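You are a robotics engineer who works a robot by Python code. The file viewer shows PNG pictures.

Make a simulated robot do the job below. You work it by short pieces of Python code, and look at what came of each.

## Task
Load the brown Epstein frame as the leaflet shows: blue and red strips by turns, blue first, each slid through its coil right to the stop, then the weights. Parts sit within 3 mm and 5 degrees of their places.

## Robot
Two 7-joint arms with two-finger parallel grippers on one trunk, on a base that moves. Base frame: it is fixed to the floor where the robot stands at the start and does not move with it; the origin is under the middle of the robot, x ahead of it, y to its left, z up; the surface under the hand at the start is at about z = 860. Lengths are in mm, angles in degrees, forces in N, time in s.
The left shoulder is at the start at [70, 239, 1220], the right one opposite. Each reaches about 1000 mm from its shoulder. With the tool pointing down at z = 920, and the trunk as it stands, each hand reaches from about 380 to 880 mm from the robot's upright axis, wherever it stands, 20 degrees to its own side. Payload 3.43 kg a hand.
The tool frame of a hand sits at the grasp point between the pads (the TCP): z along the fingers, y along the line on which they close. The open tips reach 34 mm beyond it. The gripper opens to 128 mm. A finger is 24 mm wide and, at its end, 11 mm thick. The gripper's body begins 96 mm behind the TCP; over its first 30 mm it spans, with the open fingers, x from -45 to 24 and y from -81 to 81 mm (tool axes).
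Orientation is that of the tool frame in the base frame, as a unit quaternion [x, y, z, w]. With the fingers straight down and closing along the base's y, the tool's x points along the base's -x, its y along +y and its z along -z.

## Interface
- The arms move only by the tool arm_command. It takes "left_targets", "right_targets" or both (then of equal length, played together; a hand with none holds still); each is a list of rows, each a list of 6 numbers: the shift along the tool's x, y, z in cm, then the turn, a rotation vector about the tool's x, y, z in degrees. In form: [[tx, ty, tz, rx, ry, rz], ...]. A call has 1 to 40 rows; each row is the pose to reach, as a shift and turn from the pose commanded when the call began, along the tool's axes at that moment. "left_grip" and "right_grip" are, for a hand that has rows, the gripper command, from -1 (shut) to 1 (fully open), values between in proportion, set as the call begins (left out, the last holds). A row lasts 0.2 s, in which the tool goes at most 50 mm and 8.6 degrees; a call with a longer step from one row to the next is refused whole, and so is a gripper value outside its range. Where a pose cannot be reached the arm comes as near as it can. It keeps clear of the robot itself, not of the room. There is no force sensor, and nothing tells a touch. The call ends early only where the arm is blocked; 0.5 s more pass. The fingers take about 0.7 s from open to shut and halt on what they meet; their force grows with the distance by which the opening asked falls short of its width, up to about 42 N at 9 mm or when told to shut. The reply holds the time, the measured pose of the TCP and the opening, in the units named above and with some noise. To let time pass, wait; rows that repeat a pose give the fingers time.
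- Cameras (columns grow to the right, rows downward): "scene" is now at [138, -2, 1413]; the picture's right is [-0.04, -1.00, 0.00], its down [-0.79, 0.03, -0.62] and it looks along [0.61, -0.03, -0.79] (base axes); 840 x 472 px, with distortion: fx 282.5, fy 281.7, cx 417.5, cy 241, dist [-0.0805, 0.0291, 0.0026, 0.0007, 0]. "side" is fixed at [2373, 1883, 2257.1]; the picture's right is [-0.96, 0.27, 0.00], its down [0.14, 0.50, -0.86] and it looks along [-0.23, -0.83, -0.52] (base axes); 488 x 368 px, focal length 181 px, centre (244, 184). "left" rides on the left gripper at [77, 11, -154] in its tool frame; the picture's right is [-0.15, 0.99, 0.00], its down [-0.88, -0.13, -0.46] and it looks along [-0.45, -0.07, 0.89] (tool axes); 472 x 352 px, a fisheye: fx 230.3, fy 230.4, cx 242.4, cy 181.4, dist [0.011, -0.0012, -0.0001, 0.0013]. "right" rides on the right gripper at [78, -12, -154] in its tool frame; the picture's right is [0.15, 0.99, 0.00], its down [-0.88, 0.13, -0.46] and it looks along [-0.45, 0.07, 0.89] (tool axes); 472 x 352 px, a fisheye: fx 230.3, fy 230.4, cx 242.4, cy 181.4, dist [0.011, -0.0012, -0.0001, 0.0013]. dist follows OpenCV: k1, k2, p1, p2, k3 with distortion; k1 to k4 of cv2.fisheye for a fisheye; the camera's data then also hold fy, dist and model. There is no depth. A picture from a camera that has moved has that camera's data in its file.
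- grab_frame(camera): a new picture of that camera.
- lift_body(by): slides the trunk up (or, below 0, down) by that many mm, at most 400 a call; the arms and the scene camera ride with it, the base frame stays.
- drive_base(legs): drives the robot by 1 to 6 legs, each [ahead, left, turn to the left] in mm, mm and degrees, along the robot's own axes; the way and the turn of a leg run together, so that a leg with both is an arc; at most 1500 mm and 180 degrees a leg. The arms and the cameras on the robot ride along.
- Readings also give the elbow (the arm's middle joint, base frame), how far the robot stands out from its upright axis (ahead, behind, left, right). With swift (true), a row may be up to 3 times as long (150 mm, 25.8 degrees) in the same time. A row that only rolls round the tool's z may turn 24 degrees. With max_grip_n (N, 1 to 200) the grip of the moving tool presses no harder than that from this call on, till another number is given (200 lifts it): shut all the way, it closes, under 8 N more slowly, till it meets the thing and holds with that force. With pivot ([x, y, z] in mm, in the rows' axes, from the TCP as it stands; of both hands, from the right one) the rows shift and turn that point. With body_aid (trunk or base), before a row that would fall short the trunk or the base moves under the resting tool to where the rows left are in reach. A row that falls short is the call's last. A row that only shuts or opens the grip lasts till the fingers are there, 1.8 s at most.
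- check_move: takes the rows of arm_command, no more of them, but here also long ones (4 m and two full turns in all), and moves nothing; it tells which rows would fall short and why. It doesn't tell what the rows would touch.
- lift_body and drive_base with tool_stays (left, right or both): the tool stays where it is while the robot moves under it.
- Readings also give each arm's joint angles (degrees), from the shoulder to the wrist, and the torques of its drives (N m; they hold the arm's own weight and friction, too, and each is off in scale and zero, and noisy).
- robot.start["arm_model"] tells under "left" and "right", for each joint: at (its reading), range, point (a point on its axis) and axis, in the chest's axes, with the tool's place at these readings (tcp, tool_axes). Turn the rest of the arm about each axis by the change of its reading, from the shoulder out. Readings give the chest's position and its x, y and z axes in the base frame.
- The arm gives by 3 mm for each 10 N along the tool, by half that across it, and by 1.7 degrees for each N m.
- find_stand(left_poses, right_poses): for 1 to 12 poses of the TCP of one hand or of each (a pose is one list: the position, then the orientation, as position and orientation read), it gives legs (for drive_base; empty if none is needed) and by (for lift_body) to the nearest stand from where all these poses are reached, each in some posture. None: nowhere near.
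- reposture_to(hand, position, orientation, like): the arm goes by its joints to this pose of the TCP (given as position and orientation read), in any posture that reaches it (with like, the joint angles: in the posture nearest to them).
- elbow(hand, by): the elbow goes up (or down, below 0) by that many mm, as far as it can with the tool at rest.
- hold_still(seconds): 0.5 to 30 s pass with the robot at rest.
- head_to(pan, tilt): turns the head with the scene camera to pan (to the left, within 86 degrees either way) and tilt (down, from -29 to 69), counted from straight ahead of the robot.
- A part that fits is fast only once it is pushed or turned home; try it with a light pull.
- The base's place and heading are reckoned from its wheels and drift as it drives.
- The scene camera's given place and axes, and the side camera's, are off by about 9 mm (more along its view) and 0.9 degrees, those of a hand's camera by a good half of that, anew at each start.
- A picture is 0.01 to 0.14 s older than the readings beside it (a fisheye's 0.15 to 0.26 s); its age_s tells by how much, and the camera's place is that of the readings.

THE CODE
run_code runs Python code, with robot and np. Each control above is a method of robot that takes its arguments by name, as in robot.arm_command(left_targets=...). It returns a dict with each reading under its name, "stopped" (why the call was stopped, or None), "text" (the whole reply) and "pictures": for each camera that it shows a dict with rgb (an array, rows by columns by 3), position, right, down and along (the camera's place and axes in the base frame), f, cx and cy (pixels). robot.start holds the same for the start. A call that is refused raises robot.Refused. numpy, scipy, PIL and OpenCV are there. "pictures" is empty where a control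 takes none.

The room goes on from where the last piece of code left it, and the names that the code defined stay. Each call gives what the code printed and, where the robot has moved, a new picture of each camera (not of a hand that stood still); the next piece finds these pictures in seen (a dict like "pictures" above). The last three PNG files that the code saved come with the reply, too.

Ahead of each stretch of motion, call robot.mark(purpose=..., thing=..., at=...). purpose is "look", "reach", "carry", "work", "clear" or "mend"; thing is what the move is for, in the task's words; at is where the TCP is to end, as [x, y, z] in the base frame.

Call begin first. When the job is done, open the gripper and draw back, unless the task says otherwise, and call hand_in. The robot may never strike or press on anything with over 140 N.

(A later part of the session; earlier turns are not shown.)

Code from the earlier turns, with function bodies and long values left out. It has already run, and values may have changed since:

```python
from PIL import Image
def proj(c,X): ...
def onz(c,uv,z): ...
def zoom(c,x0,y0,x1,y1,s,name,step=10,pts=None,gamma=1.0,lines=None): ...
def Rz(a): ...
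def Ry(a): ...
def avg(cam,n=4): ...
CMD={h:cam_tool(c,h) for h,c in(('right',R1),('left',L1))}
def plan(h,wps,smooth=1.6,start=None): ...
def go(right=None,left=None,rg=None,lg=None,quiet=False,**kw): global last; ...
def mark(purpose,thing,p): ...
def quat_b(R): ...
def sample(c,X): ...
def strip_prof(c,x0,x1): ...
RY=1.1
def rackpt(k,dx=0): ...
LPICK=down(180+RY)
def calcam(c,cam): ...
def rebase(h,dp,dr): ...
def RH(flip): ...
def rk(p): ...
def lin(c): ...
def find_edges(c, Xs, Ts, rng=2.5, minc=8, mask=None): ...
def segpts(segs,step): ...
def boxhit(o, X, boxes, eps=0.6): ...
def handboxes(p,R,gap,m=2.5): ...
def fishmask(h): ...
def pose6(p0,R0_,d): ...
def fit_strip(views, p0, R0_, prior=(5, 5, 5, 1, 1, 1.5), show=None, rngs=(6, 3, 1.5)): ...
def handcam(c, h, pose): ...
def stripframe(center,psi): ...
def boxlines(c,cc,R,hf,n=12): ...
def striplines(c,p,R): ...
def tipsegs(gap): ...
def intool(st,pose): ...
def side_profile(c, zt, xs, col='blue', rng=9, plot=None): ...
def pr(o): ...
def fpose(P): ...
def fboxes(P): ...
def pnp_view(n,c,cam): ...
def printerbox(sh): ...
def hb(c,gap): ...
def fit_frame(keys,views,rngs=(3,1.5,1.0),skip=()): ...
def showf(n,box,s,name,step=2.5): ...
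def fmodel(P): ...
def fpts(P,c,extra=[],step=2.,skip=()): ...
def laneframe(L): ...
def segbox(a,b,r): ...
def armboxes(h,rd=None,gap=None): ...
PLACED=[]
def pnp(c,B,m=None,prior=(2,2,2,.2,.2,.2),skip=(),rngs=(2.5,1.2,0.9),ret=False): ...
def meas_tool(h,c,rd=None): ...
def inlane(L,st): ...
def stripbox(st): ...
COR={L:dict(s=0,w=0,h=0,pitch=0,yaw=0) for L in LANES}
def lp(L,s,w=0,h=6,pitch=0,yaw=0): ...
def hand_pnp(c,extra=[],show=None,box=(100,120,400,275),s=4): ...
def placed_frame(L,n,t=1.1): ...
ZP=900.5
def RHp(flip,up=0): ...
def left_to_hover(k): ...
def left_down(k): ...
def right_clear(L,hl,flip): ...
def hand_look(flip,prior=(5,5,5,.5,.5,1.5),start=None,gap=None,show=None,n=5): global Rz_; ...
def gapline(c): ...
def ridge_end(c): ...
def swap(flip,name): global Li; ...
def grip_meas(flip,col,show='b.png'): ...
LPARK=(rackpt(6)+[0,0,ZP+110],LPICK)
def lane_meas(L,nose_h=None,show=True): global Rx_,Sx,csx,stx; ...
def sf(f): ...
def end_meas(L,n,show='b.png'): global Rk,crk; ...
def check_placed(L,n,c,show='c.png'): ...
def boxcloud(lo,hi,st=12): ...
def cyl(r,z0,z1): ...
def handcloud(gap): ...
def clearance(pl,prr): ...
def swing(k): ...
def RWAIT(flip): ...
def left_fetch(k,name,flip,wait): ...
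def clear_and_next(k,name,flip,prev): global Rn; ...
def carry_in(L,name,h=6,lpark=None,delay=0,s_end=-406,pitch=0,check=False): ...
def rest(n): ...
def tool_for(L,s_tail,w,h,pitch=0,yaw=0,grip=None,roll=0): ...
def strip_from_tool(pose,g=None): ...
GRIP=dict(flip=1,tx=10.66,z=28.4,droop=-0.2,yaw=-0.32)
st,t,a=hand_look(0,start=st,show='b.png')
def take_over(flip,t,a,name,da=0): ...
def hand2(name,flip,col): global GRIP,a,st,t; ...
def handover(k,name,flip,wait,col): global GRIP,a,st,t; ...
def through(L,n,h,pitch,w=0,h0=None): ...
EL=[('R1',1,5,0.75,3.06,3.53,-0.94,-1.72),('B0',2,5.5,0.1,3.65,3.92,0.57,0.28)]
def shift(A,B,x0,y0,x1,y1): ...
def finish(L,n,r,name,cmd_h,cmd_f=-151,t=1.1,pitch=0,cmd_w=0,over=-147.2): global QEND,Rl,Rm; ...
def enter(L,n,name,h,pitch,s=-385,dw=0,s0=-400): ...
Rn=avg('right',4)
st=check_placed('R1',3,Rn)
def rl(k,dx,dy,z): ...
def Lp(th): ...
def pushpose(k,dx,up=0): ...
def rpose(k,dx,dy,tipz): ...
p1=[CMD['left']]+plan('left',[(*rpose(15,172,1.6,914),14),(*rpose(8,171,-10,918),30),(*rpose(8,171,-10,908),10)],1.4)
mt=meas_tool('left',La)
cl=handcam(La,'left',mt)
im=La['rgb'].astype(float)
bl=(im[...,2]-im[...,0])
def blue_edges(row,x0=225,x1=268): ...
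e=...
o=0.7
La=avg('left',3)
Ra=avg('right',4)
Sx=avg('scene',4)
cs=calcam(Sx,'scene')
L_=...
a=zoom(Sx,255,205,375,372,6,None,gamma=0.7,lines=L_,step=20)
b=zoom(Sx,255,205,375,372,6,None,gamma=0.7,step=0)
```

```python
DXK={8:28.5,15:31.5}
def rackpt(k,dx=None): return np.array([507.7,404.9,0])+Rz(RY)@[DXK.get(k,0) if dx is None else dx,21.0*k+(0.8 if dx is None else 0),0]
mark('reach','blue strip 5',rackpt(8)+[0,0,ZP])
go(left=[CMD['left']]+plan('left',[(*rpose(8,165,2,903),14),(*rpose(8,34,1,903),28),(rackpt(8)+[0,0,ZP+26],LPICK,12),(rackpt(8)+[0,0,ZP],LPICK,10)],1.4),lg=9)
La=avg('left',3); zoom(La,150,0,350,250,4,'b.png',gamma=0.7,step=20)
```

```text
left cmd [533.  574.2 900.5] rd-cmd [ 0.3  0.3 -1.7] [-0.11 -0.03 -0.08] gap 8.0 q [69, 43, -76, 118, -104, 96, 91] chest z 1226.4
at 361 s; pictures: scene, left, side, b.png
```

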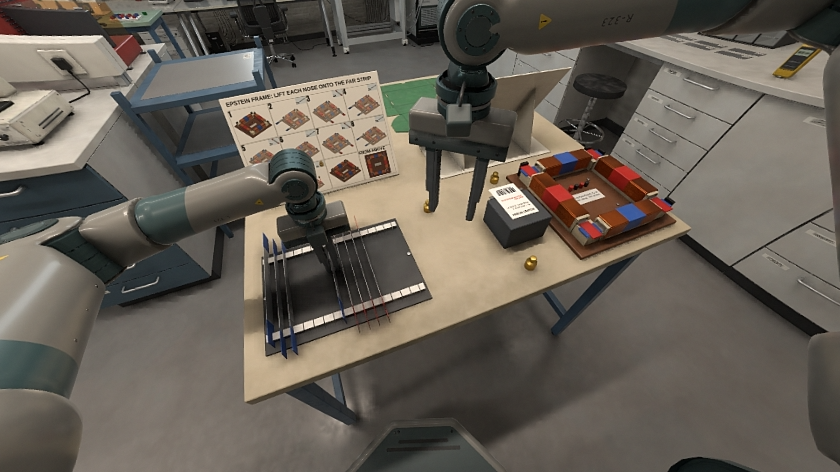

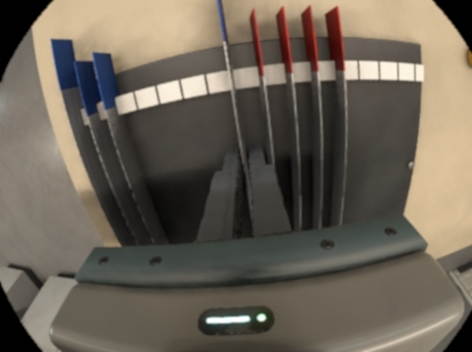

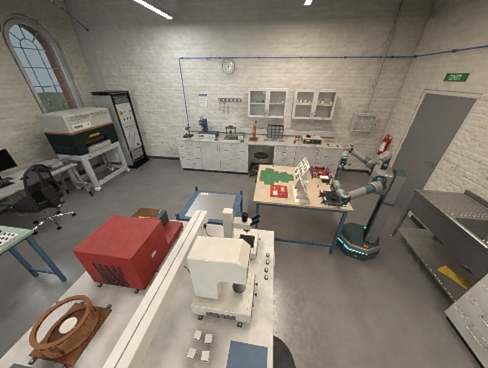

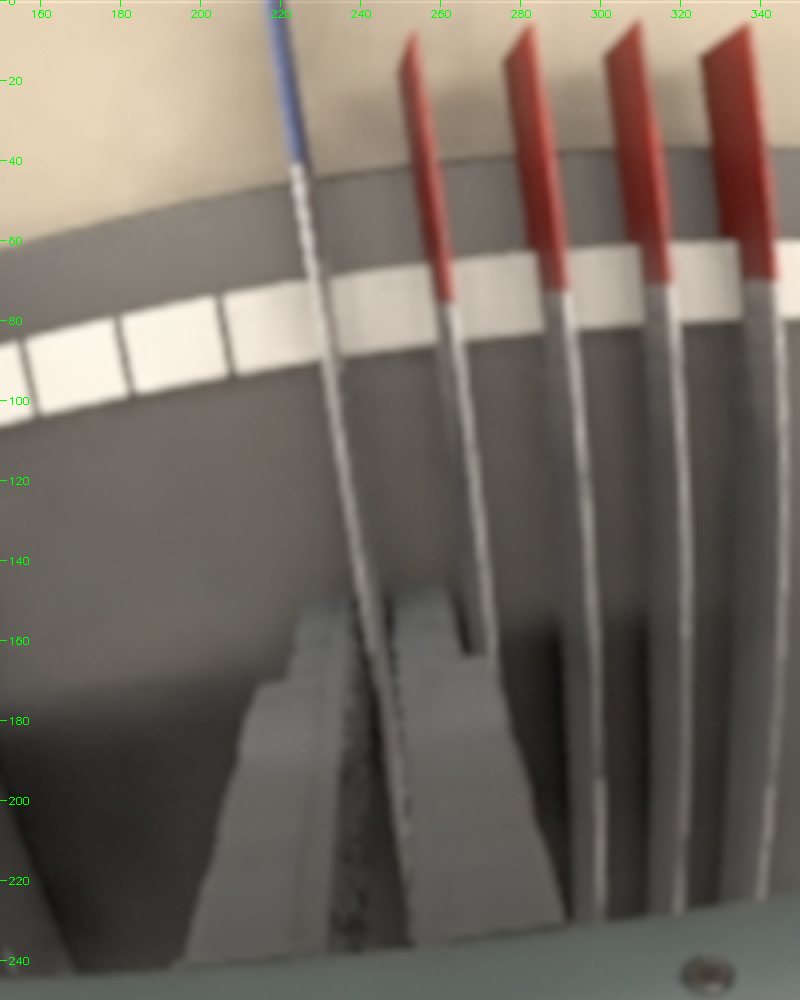

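```python
def hand2(name,flip,col):
    global GRIP,st,t,a
    assert abs(t[1])<8.5 and abs(abs(t[0])-10.5)<10 and 66<t[2]<78
    st,t,a=take_over(flip,t,a,name,da=0 if flip else 1.5)
    assert 7.5<abs(t[0])<15 and 23<t[2]<29.5 and abs(t[1])<2.6
    swap(flip,name); t,a=grip_meas(flip,col,show=None)
    GRIP=dict(flip=flip,tx=abs(t[0]),z=t[2]+0.9,droop=-0.2 if flip else -0.05,yaw=a[2]); print(GRIP)
handover(8,'blue strip 5',0,False,'blue')
carry_in('B0','blue strip 5',rest(4)+2.0,pitch=-1.1,s_end=-404)
r=lane_meas('B0',rest(4))
```

```text
gap line 1.39 [-0.09, -0.11, 0.04]
gap line 1.35 160.5 160.5
left cmd [ 535.6  268.6 1045. ] rd-cmd [ 0.2 -1.3 -0.1] [-0.2  -0.3   0.21] gap 0.0 q [52, 11, -42, 70, -54, 78, 15] chest z 1225.5
gap line 1.31
strip in right tool [11.07  2.74 70.42] roll,droop,yaw [-0.01 -0.    0.09] [126] 0.2
right cmd [ 418.2  343.2 1070.1] rd-cmd [ 1.1 -0.5 -2.2] [ 0.21 -0.14 -0.24] gap 52.7 q [110, 24, -101, 118, -75, 79, -68] chest z 1225.5
strip in right tool [11.52 -2.47 26.55] roll,droop,yaw [-0.   -0.08  0.36] [104] 0.19
gap 29.0
strip in right tool [12.4  -0.23 24.59] roll,droop,yaw [-0.   -0.04 -0.2 ] [49] 0.17
[(110.0, 0.08, 26.0), (120.0, -0.04, 29.0), (130.0, -0.05, 28.0), (140.0, -0.17, 27.0), (-118.0, 0.73, 15.0), (-124.0, 0.68, 16.0)]
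raw droop in left view 0.17 (array([-1.79, -0.42, -1.39]), array([-0.087, -0.145,  0.07 ])) (array([ 2.61, -0.79, -2.38]), array([ 0.44 , -0.03 , -0.103]))
{'flip': 0, 'tx': np.float64(12.404284252722759), 'z': np.float64(25.492799795963172), 'droop': -0.05, 'yaw': np.float64(-0.20367541479365672)}
right cmd [385.7 226.1 934.7] rd-cmd [ 2.7  2.2 -1.6] [-0.25 -0.1   0.24] gap 29.0 q [102, 38, -116, 124, -92, 70, -27] chest z 1227.7
readings {'tail': [-402.83, 0.68, 7.42], 'nose': [-102.84, 2.44, 6.03], 'roll': 0.04}
scene    {'tail': [-403.7, -0.41, 7.34], 'nose': [-103.71, 1.09, 6.52], 'roll': 0.04} [106] 0.09 (390, 0.16, [0.07, 0.98, 0.64, 0.06, 0.06, -0.07])
   along the sight line, per mm of height: ds -1.12 dw -0.53
   nose if resting [-101.96, 1.92, 4.95]
at 377 s; pictures: scene, right, left, side, a.png
```

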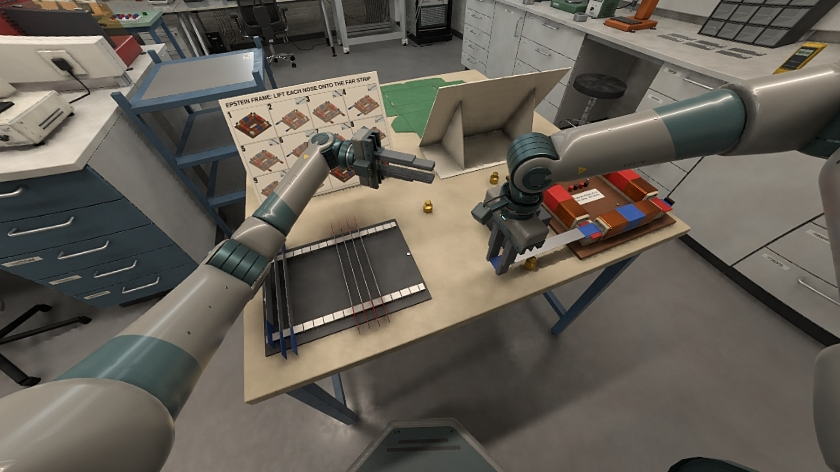

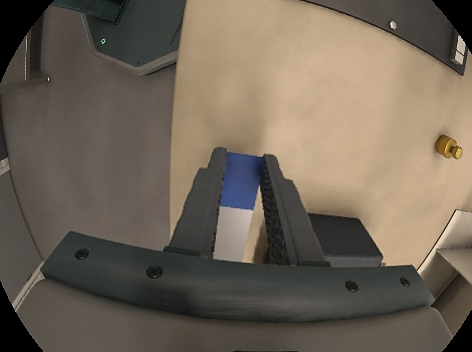

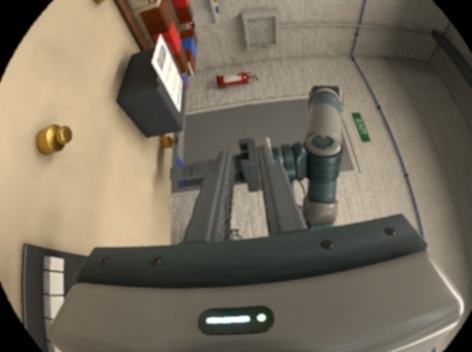

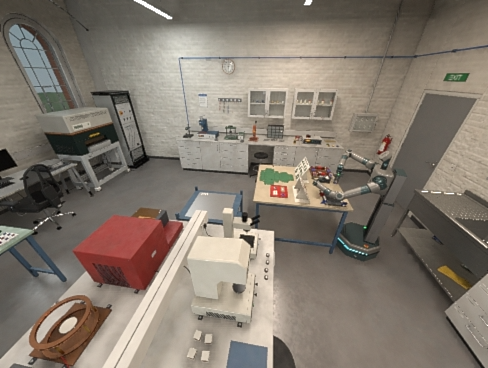

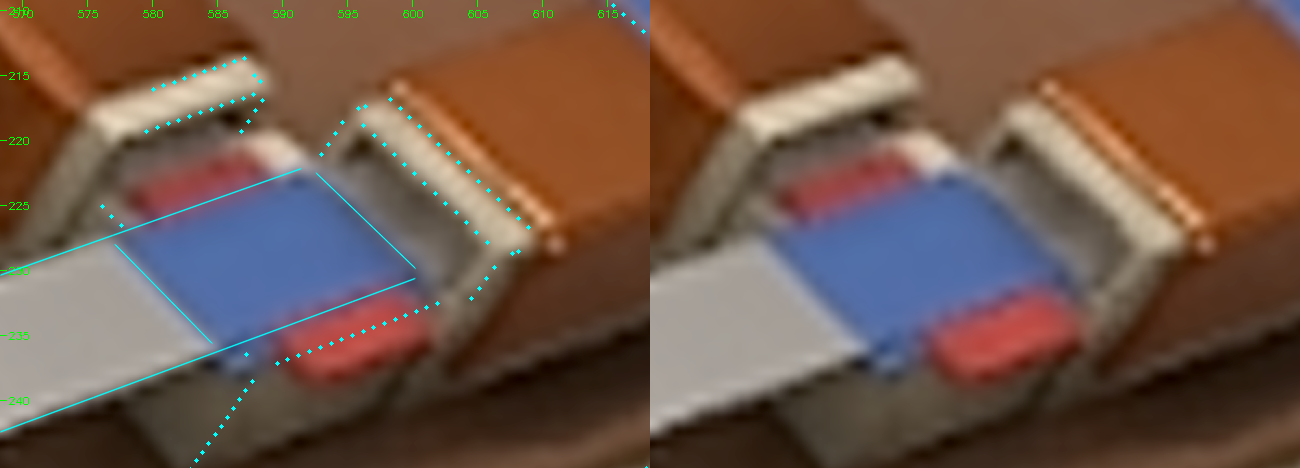

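```python
COR['B0']['w']-=1.3; COR['B0']['yaw']-=0.1
go(right=plan('right',[(*lp('B0',-401,0,6.8,-1.15),1.8)],1))
r=lane_meas('B0',rest(4))
if abs(r['nose'][1])<1.1:
    r=enter('B0',4,'blue strip 5',6.9,-0.95)
    r=through('B0',4,8.2,0.25,w=0.6)
    Sx=avg('scene',4); zoom(Sx,630,185,690,225,14,'a.png',gamma=0.8,step=0)
```

```text
right cmd [384.4 223.  934.6] rd-cmd [ 1.5  2.6 -1.4] [-0.39 -0.04  0.34] gap 29.0 q [102, 39, -116, 124, -92, 70, -27] chest z 1227.7
readings {'tail': [-399.93, -1.01, 6.67], 'nose': [-99.94, 0.69, 5.57], 'roll': 0.07}
scene    {'tail': [-400.4, -1.56, 6.52], 'nose': [-100.4, 0.14, 6.22], 'roll': 0.07} [100] 0.06 (371, 0.18, [-0.19, 0.96, 0.54, 0.07, 0.06, -0.05])
   along the sight line, per mm of height: ds -1.12 dw -0.53
   nose if resting [-98.97, 0.81, 4.95]
right cmd [384.8 207.1 934.7] rd-cmd [ 0.7 -0.1 -0.5] [ 0.06 -0.06  0.28] gap 29.0 q [102, 41, -116, 123, -92, 70, -30] chest z 1227.7
readings {'tail': [-382.97, -1.65, 7.28], 'nose': [-82.98, 0.04, 4.97], 'roll': 0.05}
scene    {'tail': [-383.52, -2.33, 7.14], 'nose': [-83.53, -0.7, 6.26], 'roll': 0.05} [80] 0.06 (340, 0.16, [0.16, 0.88, 0.42, 0.06, 0.05, -0.06])
   along the sight line, per mm of height: ds -1.16 dw -0.52
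right cmd [389.7  -1.9 936.3] rd-cmd [ 1.8  0.4 -2.2] [ 0.53 -0.11  0.18] gap 29.0 q [105, 58, -120, 106, -88, 72, -65] chest z 1228.4
(394, 0.16, [-0.55, -2.22, 0.66, 0.16, -0.07, 0.15]) (array([ 0.54,  2.85, -3.94]), array([ 0.72, -0.05, -0.07])) {'tail': [-176.56, -1.06, 5.71], 'nose': [123.44, -1.31, 6.12], 'roll': 0.07}
at 383 s; pictures: scene, right, side, b.png, a.png
```

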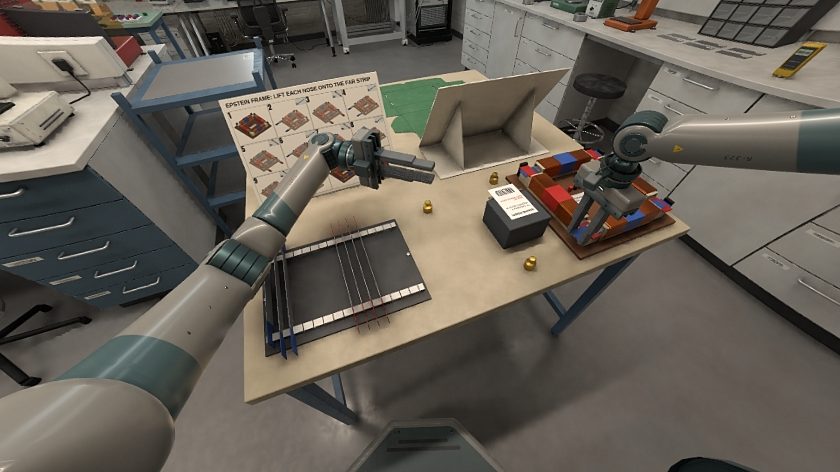

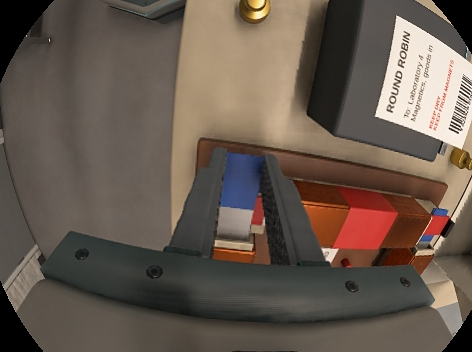

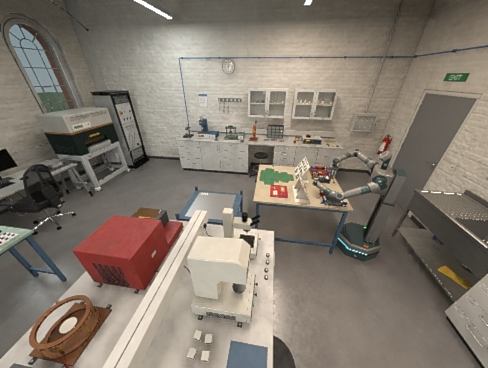

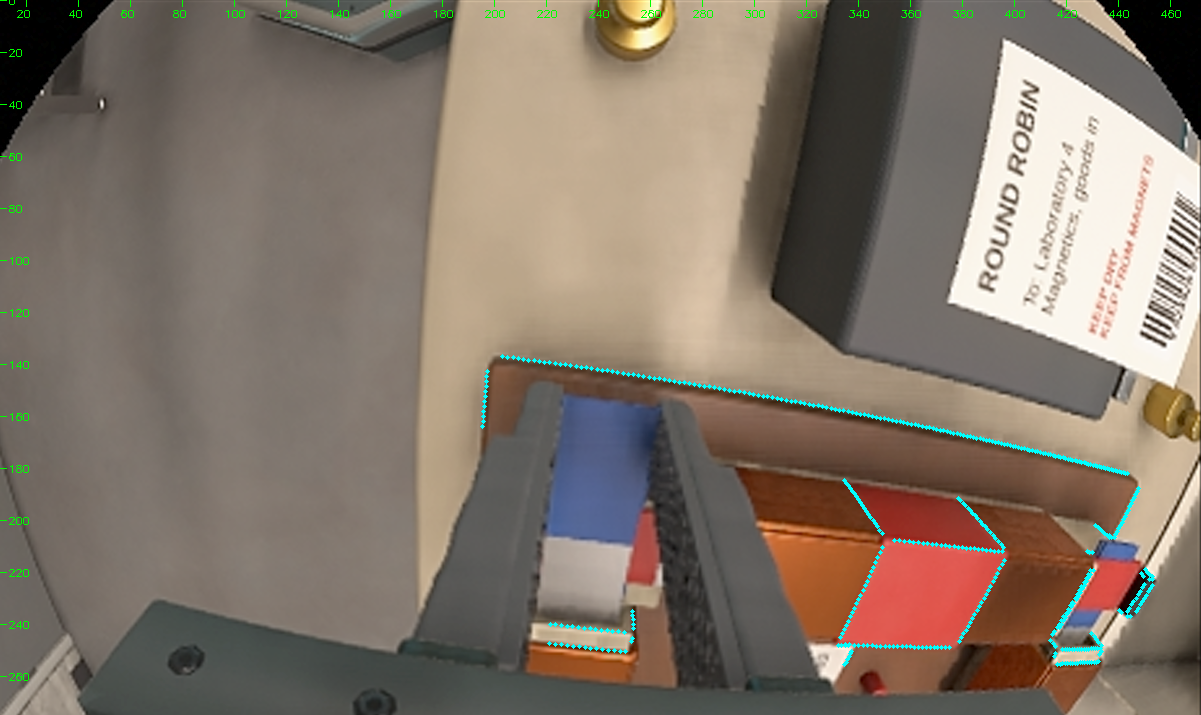

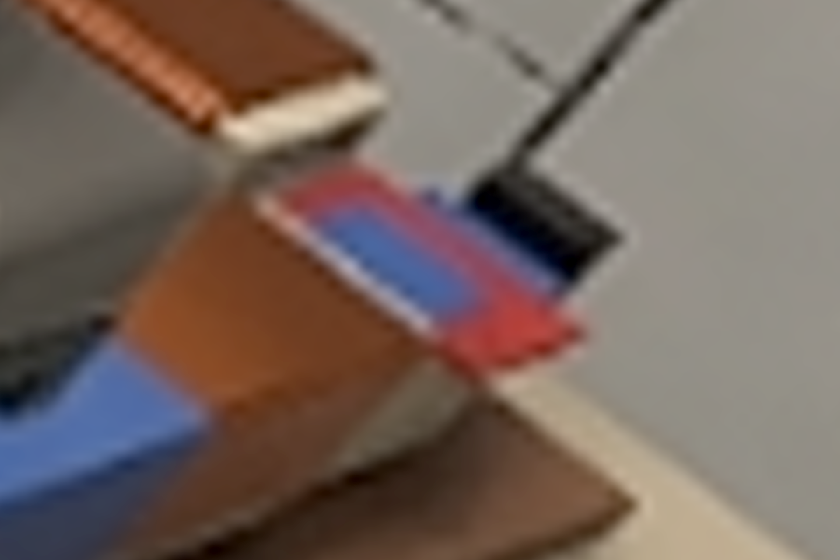

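```python
EL.append(('B0',4,8.2,0.25,5.71,6.12,-1.06-.6,-1.31-.6))
ff=finish('B0',4,r,'blue strip 5',8.2,pitch=0.25,cmd_w=0.6,over=-149.2)
Sx=avg('scene',4); zoom(Sx,630,185,690,225,14,'a.png',gamma=0.8,step=0)
assert -150.7<ff<-148
COR['B0']['w']+=0.7
clear_and_next(15,'blue strip 6',0,'blue strip 5')
st=check_placed('B0',4,Rn); PLACED.append(stripbox(placed_frame('B0',4)))
```

```text
ds -1.16 dw 1.66 hl 8.44
right cmd [390.9  -4.8 936.5] rd-cmd [ 0.8  4.2 -2.2] [0.65 0.08 0.15] gap 3.8 q [104, 59, -118, 106, -88, 72, -65] chest z 1228.7
[20.11, -2.55, 7.79, -3.94, -1.96, 1.51, -0.01]
finger front at s = -150.03 (431, 0.14)
right cmd [ 415.7  341.7 1114. ] rd-cmd [ 2.6 -0.9 -0.5] [ 0.11 -0.02 -0.18] gap 51.8 q [116, 25, -102, 116, -69, 80, -71] chest z 1226.4
left cmd [533.1 721.2 900.5] rd-cmd [0.2 0.2 0.1] [-0.09 -0.14 -0.08] gap 8.0 q [57, 63, -64, 124, -104, 94, 77] chest z 1226.4
placed B0 4 {'tail': [-149.79, -1.58, 4.95], 'nose': [150.21, -1.27, 4.95], 'roll': -0.0} [65] 0.16 (557, 0.14)
at 394 s; pictures: scene, right, left, side, a.png, c.png
```

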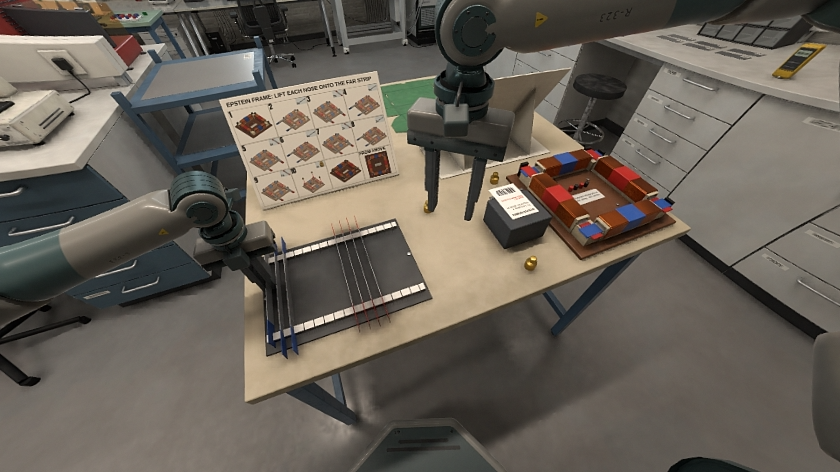

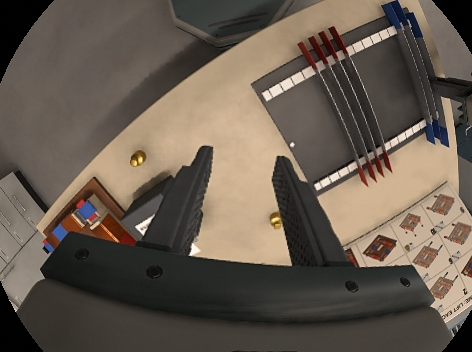

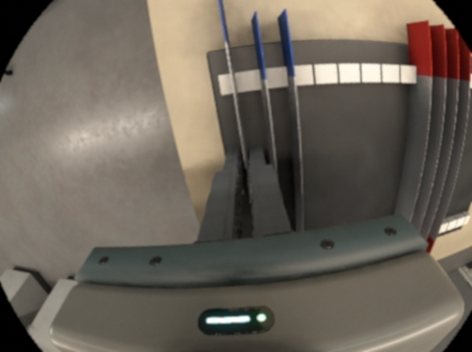

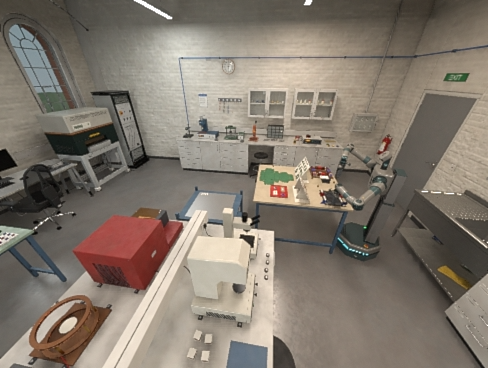

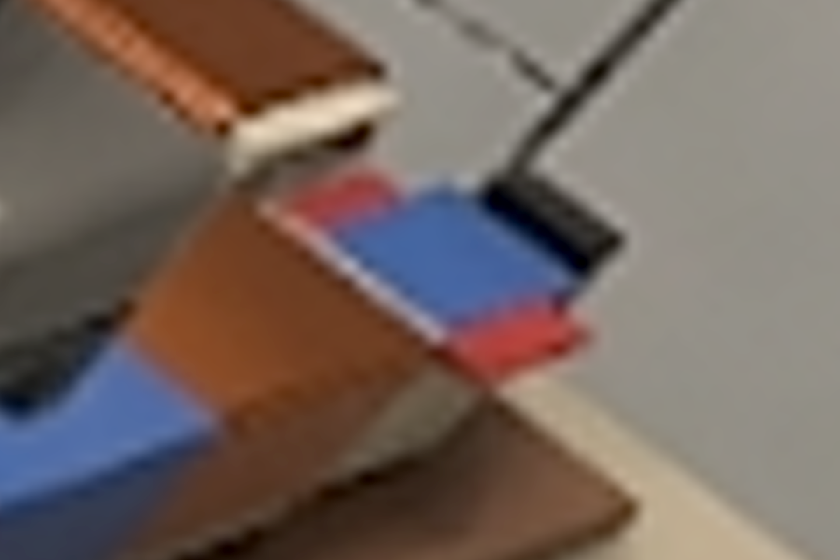

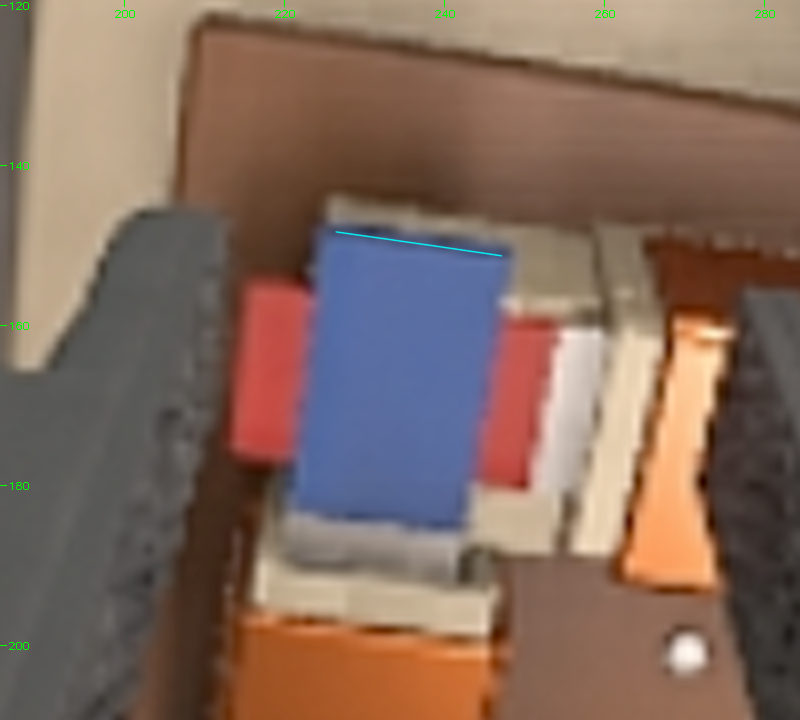

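```python
handover(15,'blue strip 6',0,False,'blue')
GRIP['yaw']=0.6*GRIP['yaw']-0.08
carry_in('B1','blue strip 6',rest(4)+2.2,lpark=LPARK,delay=4,pitch=-1.0,s_end=-404)
r=lane_meas('B1',rest(4))
```

```text
gap line 1.43 [-0.07, 0.61, -0.11]
gap line 1.36 160.5 160.5
left cmd [ 535.6  268.6 1045. ] rd-cmd [ 0.3 -3.1 -0.7] [ 0.32 -0.04  0.21] gap 0.0 q [52, 11, -41, 70, -55, 78, 16] chest z 1226.5
gap line 1.32
strip in right tool [11.15 -1.75 70.35] roll,droop,yaw [-0.01 -0.02  0.05] [130] 0.19
right cmd [ 415.3  339.8 1070.2] rd-cmd [ 1.5 -0.2 -0.7] [ 0.21 -0.14 -0.21] gap 51.8 q [113, 24, -104, 118, -73, 76, -69] chest z 1224.7
strip in right tool [11.28  1.48 26.66] roll,droop,yaw [-0.01 -0.06  0.13] [104] 0.18
gap 29.1
strip in right tool [11.23 -0.08 26.24] roll,droop,yaw [ 0.   -0.08  0.26] [50] 0.14
[(110.0, -0.66, 30.0), (120.0, -0.79, 31.0), (130.0, -0.84, 30.0), (140.0, -1.0, 29.0), (-118.0, 0.93, 18.0), (-124.0, 0.98, 15.0)]
raw droop in left view 0.41 (array([-2.54,  1.48, -0.71]), array([ 0.094, -0.071,  0.103])) (array([ 0.91, -0.93,  0.23]), array([ 0.278,  0.189, -0.235]))
{'flip': 0, 'tx': np.float64(11.233369503378556), 'z': np.float64(27.136014282047558), 'droop': -0.05, 'yaw': np.float64(0.25948232852187325)}
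right cmd [636.3 232.5 936.6] rd-cmd [ 1.5  1.2 -0.8] [-0.62 -0.2   0.19] gap 29.1 q [97, 14, -113, 68, -76, 73, -59] chest z 1225.2
left cmd [ 505.3  530.9 1010.5] rd-cmd [-1.7 -0.1  2.1] [-0.28 -0.3  -0.19] gap 22.0 q [83, 37, -76, 121, -91, 101, 102] chest z 1225.2
readings {'tail': [-402.19, 0.88, 7.26], 'nose': [-102.19, 1.92, 8.29], 'roll': 0.21}
scene    {'tail': [-402.02, 0.6, 4.53], 'nose': [-102.02, 1.8, 4.89], 'roll': 0.23} [224] 0.13 (739, 0.12, [0.27, 0.91, 0.09, 0.06, 0.02, -0.03])
   along the sight line, per mm of height: ds -1.12 dw -1.02
   nose if resting [-102.09, 1.74, 4.95]
at 413 s; pictures: scene, right, left, side, a.png
```

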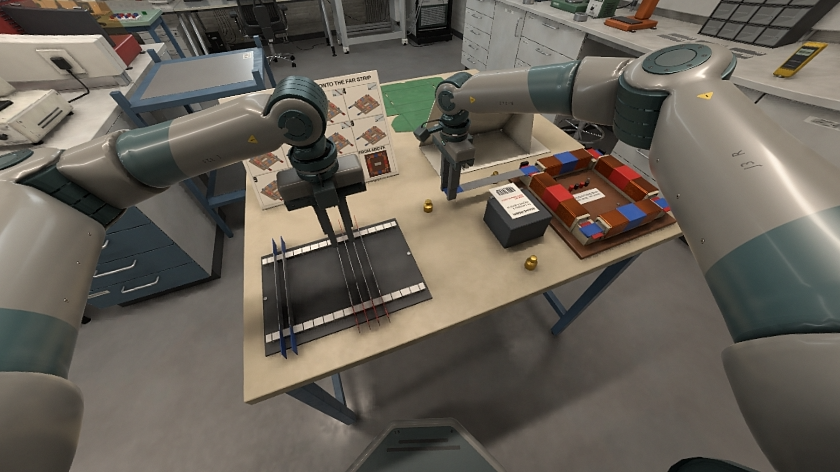

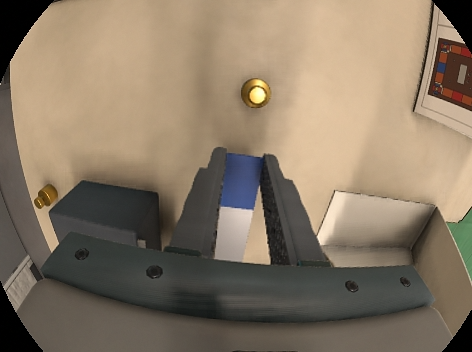

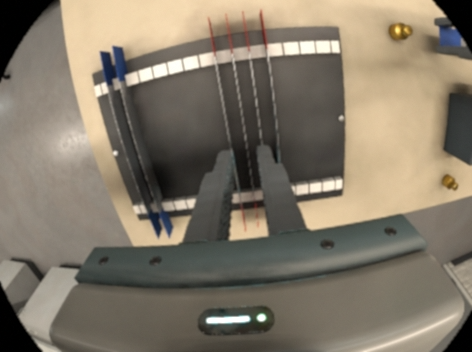

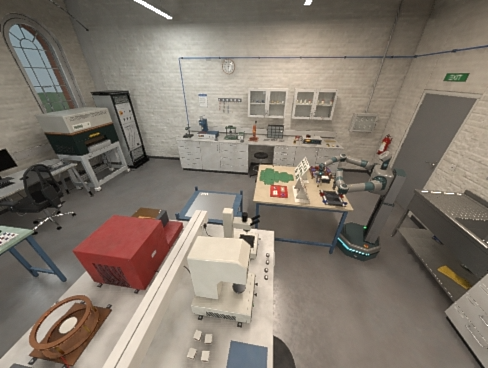

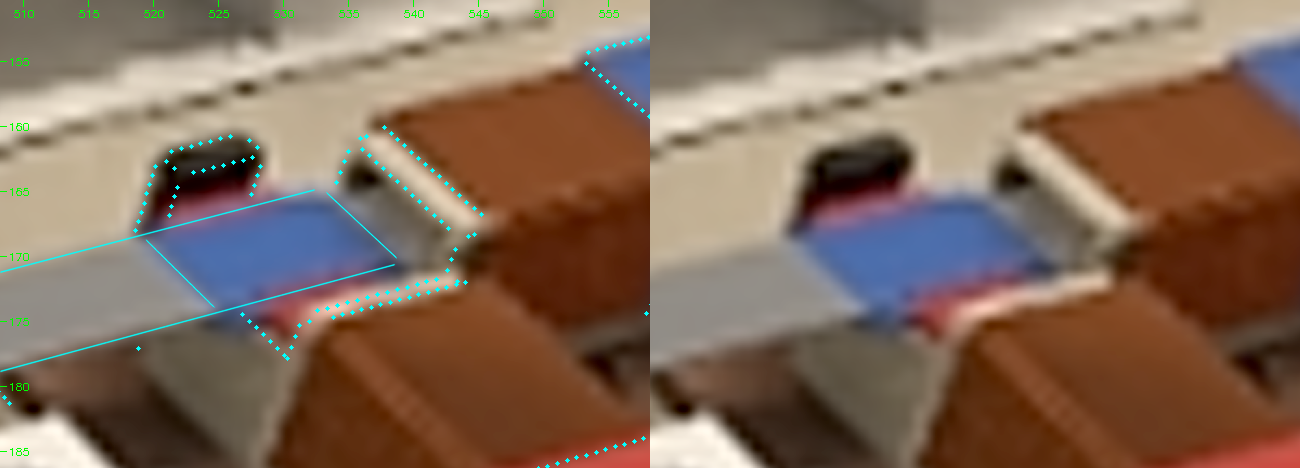

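```python
COR['B1']['w']-=1.0; COR['B1']['yaw']-=0.15
go(right=plan('right',[(*lp('B1',-401,0,7.3,-0.7),1.8)],1))
r=lane_meas('B1',rest(4))
if abs(r['nose'][1])<1.0:
    r=enter('B1',4,'blue strip 6',7.3,-0.7)
    r=through('B1',4,8.8,0.45,w=-0.8)
    Sx=avg('scene',4); zoom(Sx,570,135,630,175,14,'a.png',gamma=0.8,step=0)
```

```text
right cmd [635.4 229.6 936.8] rd-cmd [ 0.8  0.6 -0.2] [-0.16 -0.16  0.35] gap 29.1 q [97, 15, -113, 69, -76, 73, -60] chest z 1225.2
readings {'tail': [-399.36, -0.61, 7.74], 'nose': [-99.36, 0.55, 7.82], 'roll': 0.14}
scene    {'tail': [-400.58, -3.42, 7.78], 'nose': [-100.61, 0.34, 5.37], 'roll': 0.18} [226] 0.12 (762, 0.12, [0.24, 0.95, 0.04, 0.06, 0.02, -0.04])
   along the sight line, per mm of height: ds -1.13 dw -1.02
   nose if resting [-100.14, 0.77, 4.95]
right cmd [635.7 213.7 936.8] rd-cmd [ 0.7  0.8 -0.1] [-0.16 -0.16  0.28] gap 29.1 q [97, 16, -113, 68, -76, 73, -61] chest z 1225.2
readings {'tail': [-383.09, -0.82, 7.74], 'nose': [-83.09, -0.01, 7.78], 'roll': 0.18}
scene    {'tail': [-383.03, -0.92, 5.04], 'nose': [-83.03, 0.04, 5.02], 'roll': 0.21} [206] 0.12 (790, 0.12, [-0.02, 1.13, 0.25, 0.08, 0.04, -0.04])
   along the sight line, per mm of height: ds -1.16 dw -1.02
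right cmd [639.3   3.5 938.5] rd-cmd [ 1.5  1.9 -1.1] [ 0.38 -0.03  0.03] gap 29.1 q [93, 24, -112, 45, -74, 78, -90] chest z 1226.9
(395, 0.17, [1.04, -1.37, 0.74, 0.2, 0.0, 0.08]) (array([ 2.99,  2.88, -2.39]), array([ 0.62, -0.04, -0.01])) {'tail': [-175.35, 1.07, 7.83], 'nose': [124.64, 0.39, 9.81], 'roll': 0.05}
at 419 s; pictures: scene, right, side, b.png, a.png
```

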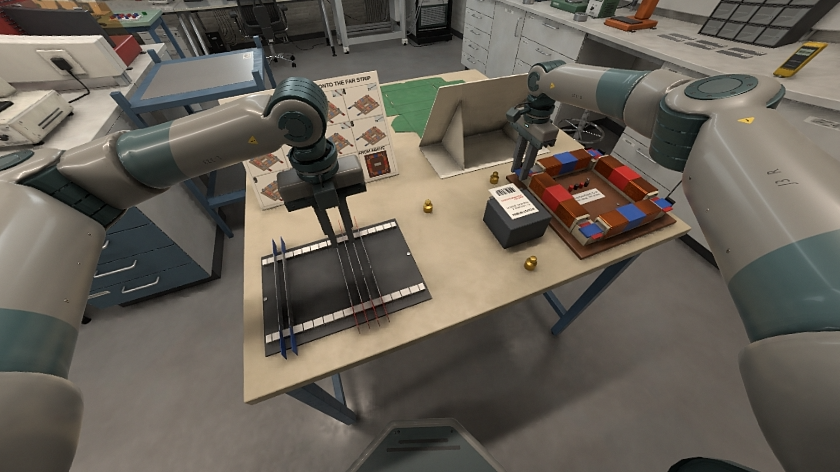

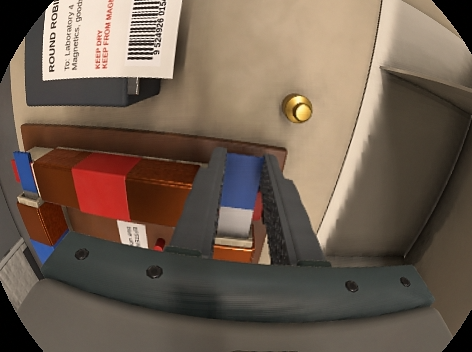

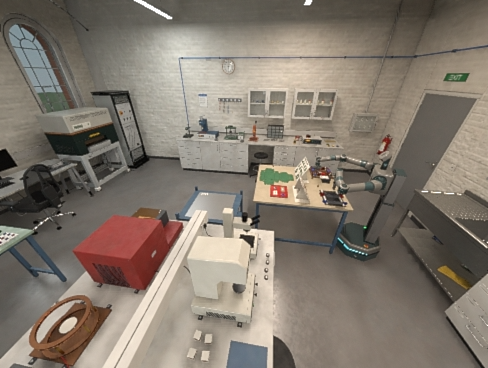

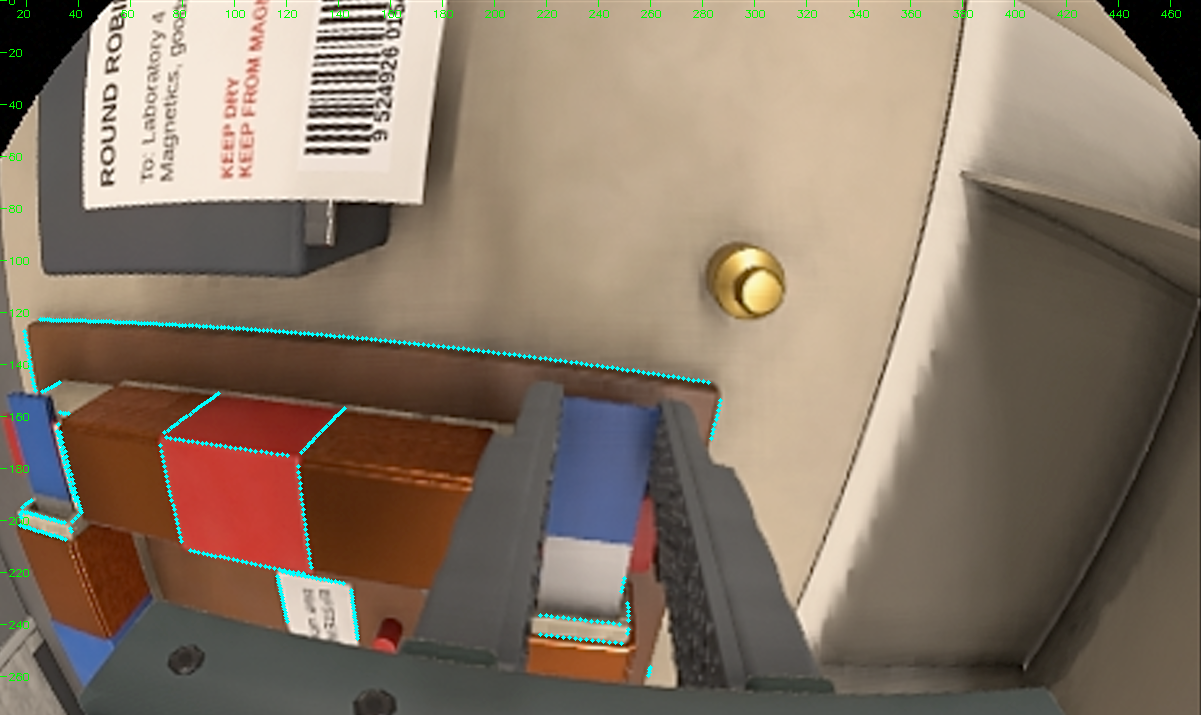

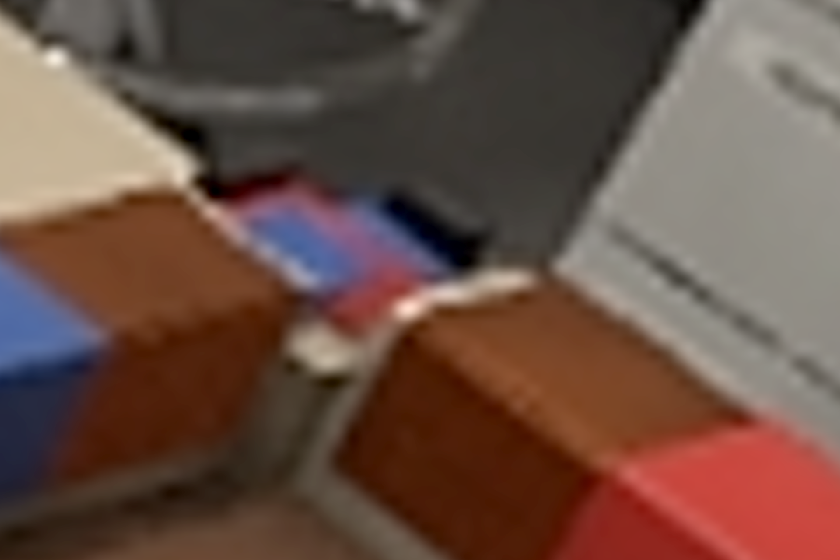

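```python
EL.append(('B1',4,8.8,0.45,7.83,9.81,1.07+.8,0.39+.8))
ff=finish('B1',4,r,'blue strip 6',8.8,pitch=0.3,cmd_w=-0.8,over=-149.3)
Sx=avg('scene',4); zoom(Sx,570,135,630,175,14,'a.png',gamma=0.8,step=0)
assert -150.7<ff<-148
COR['B1']['w']+=0.3
clear_and_next(4,'red strip 5',1,'blue strip 6')
st=check_placed('B1',4,Rn); PLACED.append(stripbox(placed_frame('B1',4)))
```

```text
ds -1.12 dw -1.87 hl 6.92
right cmd [6.383e+02 6.000e-01 9.366e+02] rd-cmd [ 1.6  4.3 -0.6] [0.61 0.14 0.19] gap 3.5 q [93, 24, -111, 45, -74, 78, -91] chest z 1227.2
[31.45, -1.22, 5.45, -2.62, -0.64, -0.06, 0.04]
finger front at s = -150.5 (386, 0.16)
right cmd [ 318.2  279.9 1114. ] rd-cmd [ 2.6  0.4 -1.7] [0.   0.   0.24] gap 52.2 q [137, 32, -123, 134, -62, 63, 104] chest z 1227.3
left cmd [506.1 489.7 900.5] rd-cmd [ 1.4 -2.6  0.8] [-0.17 -0.27 -0.19] gap 7.7 q [73, 32, -83, 114, -104, 94, 100] chest z 1227.3
placed B1 4 {'tail': [-149.69, -0.39, 4.95], 'nose': [150.31, -0.3, 4.95], 'roll': -0.0} [65] 0.12 (689, 0.15)
at 431 s; pictures: scene, right, left, side, a.png, c.png
```

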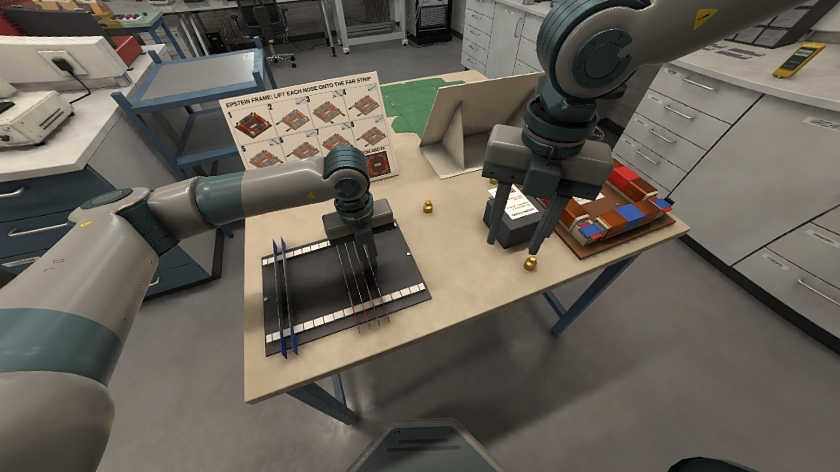

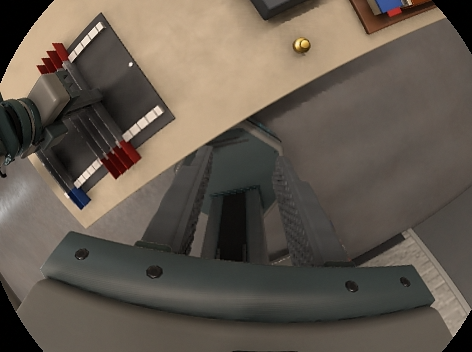

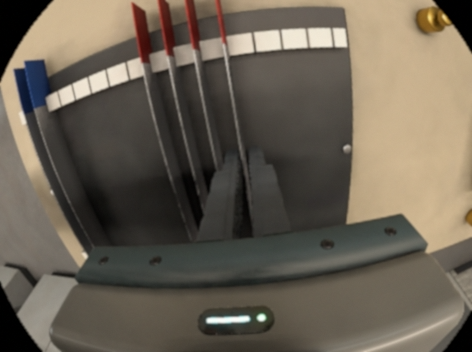

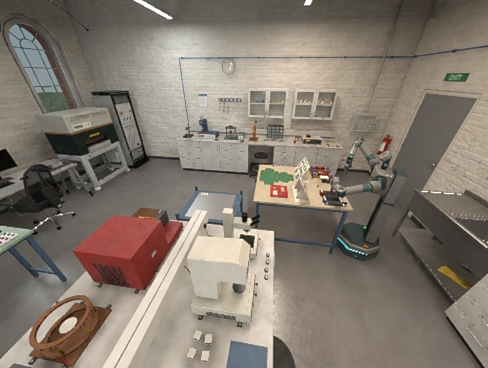

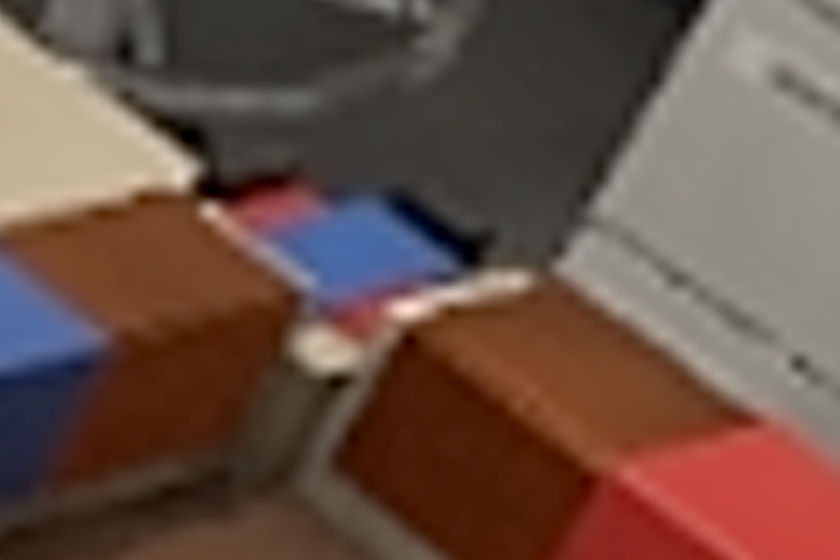

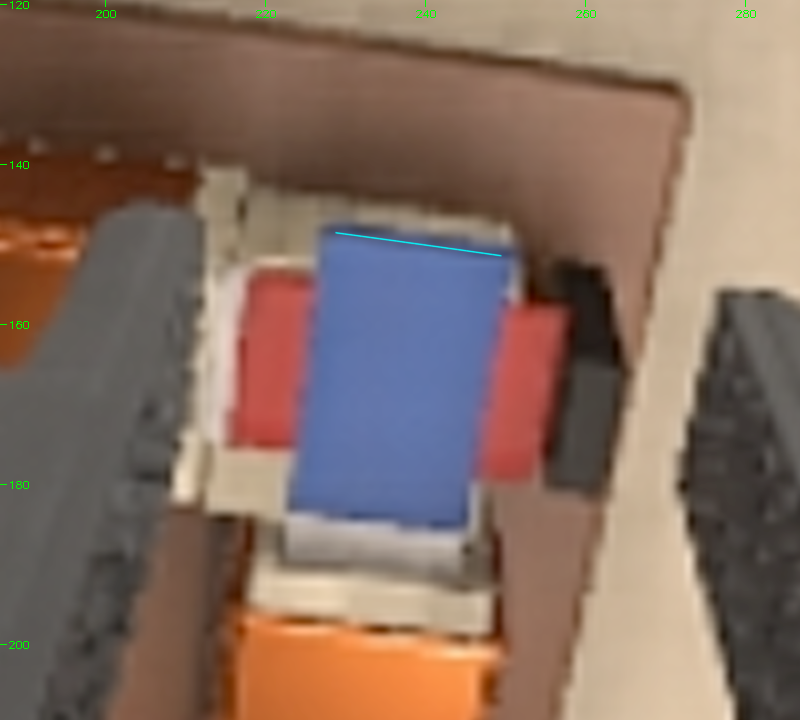

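```python
handover(4,'red strip 5',1,True,'red')
COR['R0']['w']-=0.3
carry_in('R0','red strip 5',rest(5)+2.3,pitch=-0.7,s_end=-402.5)
r=lane_meas('R0',rest(5))
```

```text
gap line 1.36 [0.03, -0.05, -0.02]
gap line 1.39 160.5 160.5
right cmd [ 415.7  341.7 1114. ] rd-cmd [-0.6  3.1  0.1] [-0.11  0.02  0.33] gap 52.2 q [131, 19, -120, 116, -58, 64, 100] chest z 1225.5
left cmd [ 535.6  268.6 1045. ] rd-cmd [ 0.4 -1.  -0.4] [ 0.06 -0.17  0.03] gap 0.0 q [53, 12, -44, 70, -52, 77, 15] chest z 1225.5
gap line 1.3
strip in right tool [-11.09  -2.47  72.34] roll,droop,yaw [ 0.01  1.23 -0.74] [126] 0.17
right cmd [ 416.9  343.9 1068.8] rd-cmd [2.5 0.5 0.3] [0.02 0.11 0.34] gap 52.2 q [127, 18, -122, 118, -63, 60, 104] chest z 1225.5
strip in right tool [-12.27   4.31  29.93] roll,droop,yaw [0.01 0.55 0.04] [129] 0.17
Traceback (most recent call last):
  File "code126", line 1, in <module>
    handover(4,'red strip 5',1,True,'red')
    ~~~~~~~~^^^^^^^^^^^^^^^^^^^^^^^^^^^^^^
  File "code87", line 19, in handover
    hand2(name,flip,col)
    ~~~~~^^^^^^^^^^^^^^^
  File "code120", line 5, in hand2
    assert 7.5<abs(t[0])<15 and 23<t[2]<29.5 and abs(t[1])<2.6
           ^^^^^^^^^^^^^^^^^^^^^^^^^^^^^^^^^^^^^^^^^^^^^^^^^^^
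AssertionError
at 439 s; pictures: scene, right, left, side
```

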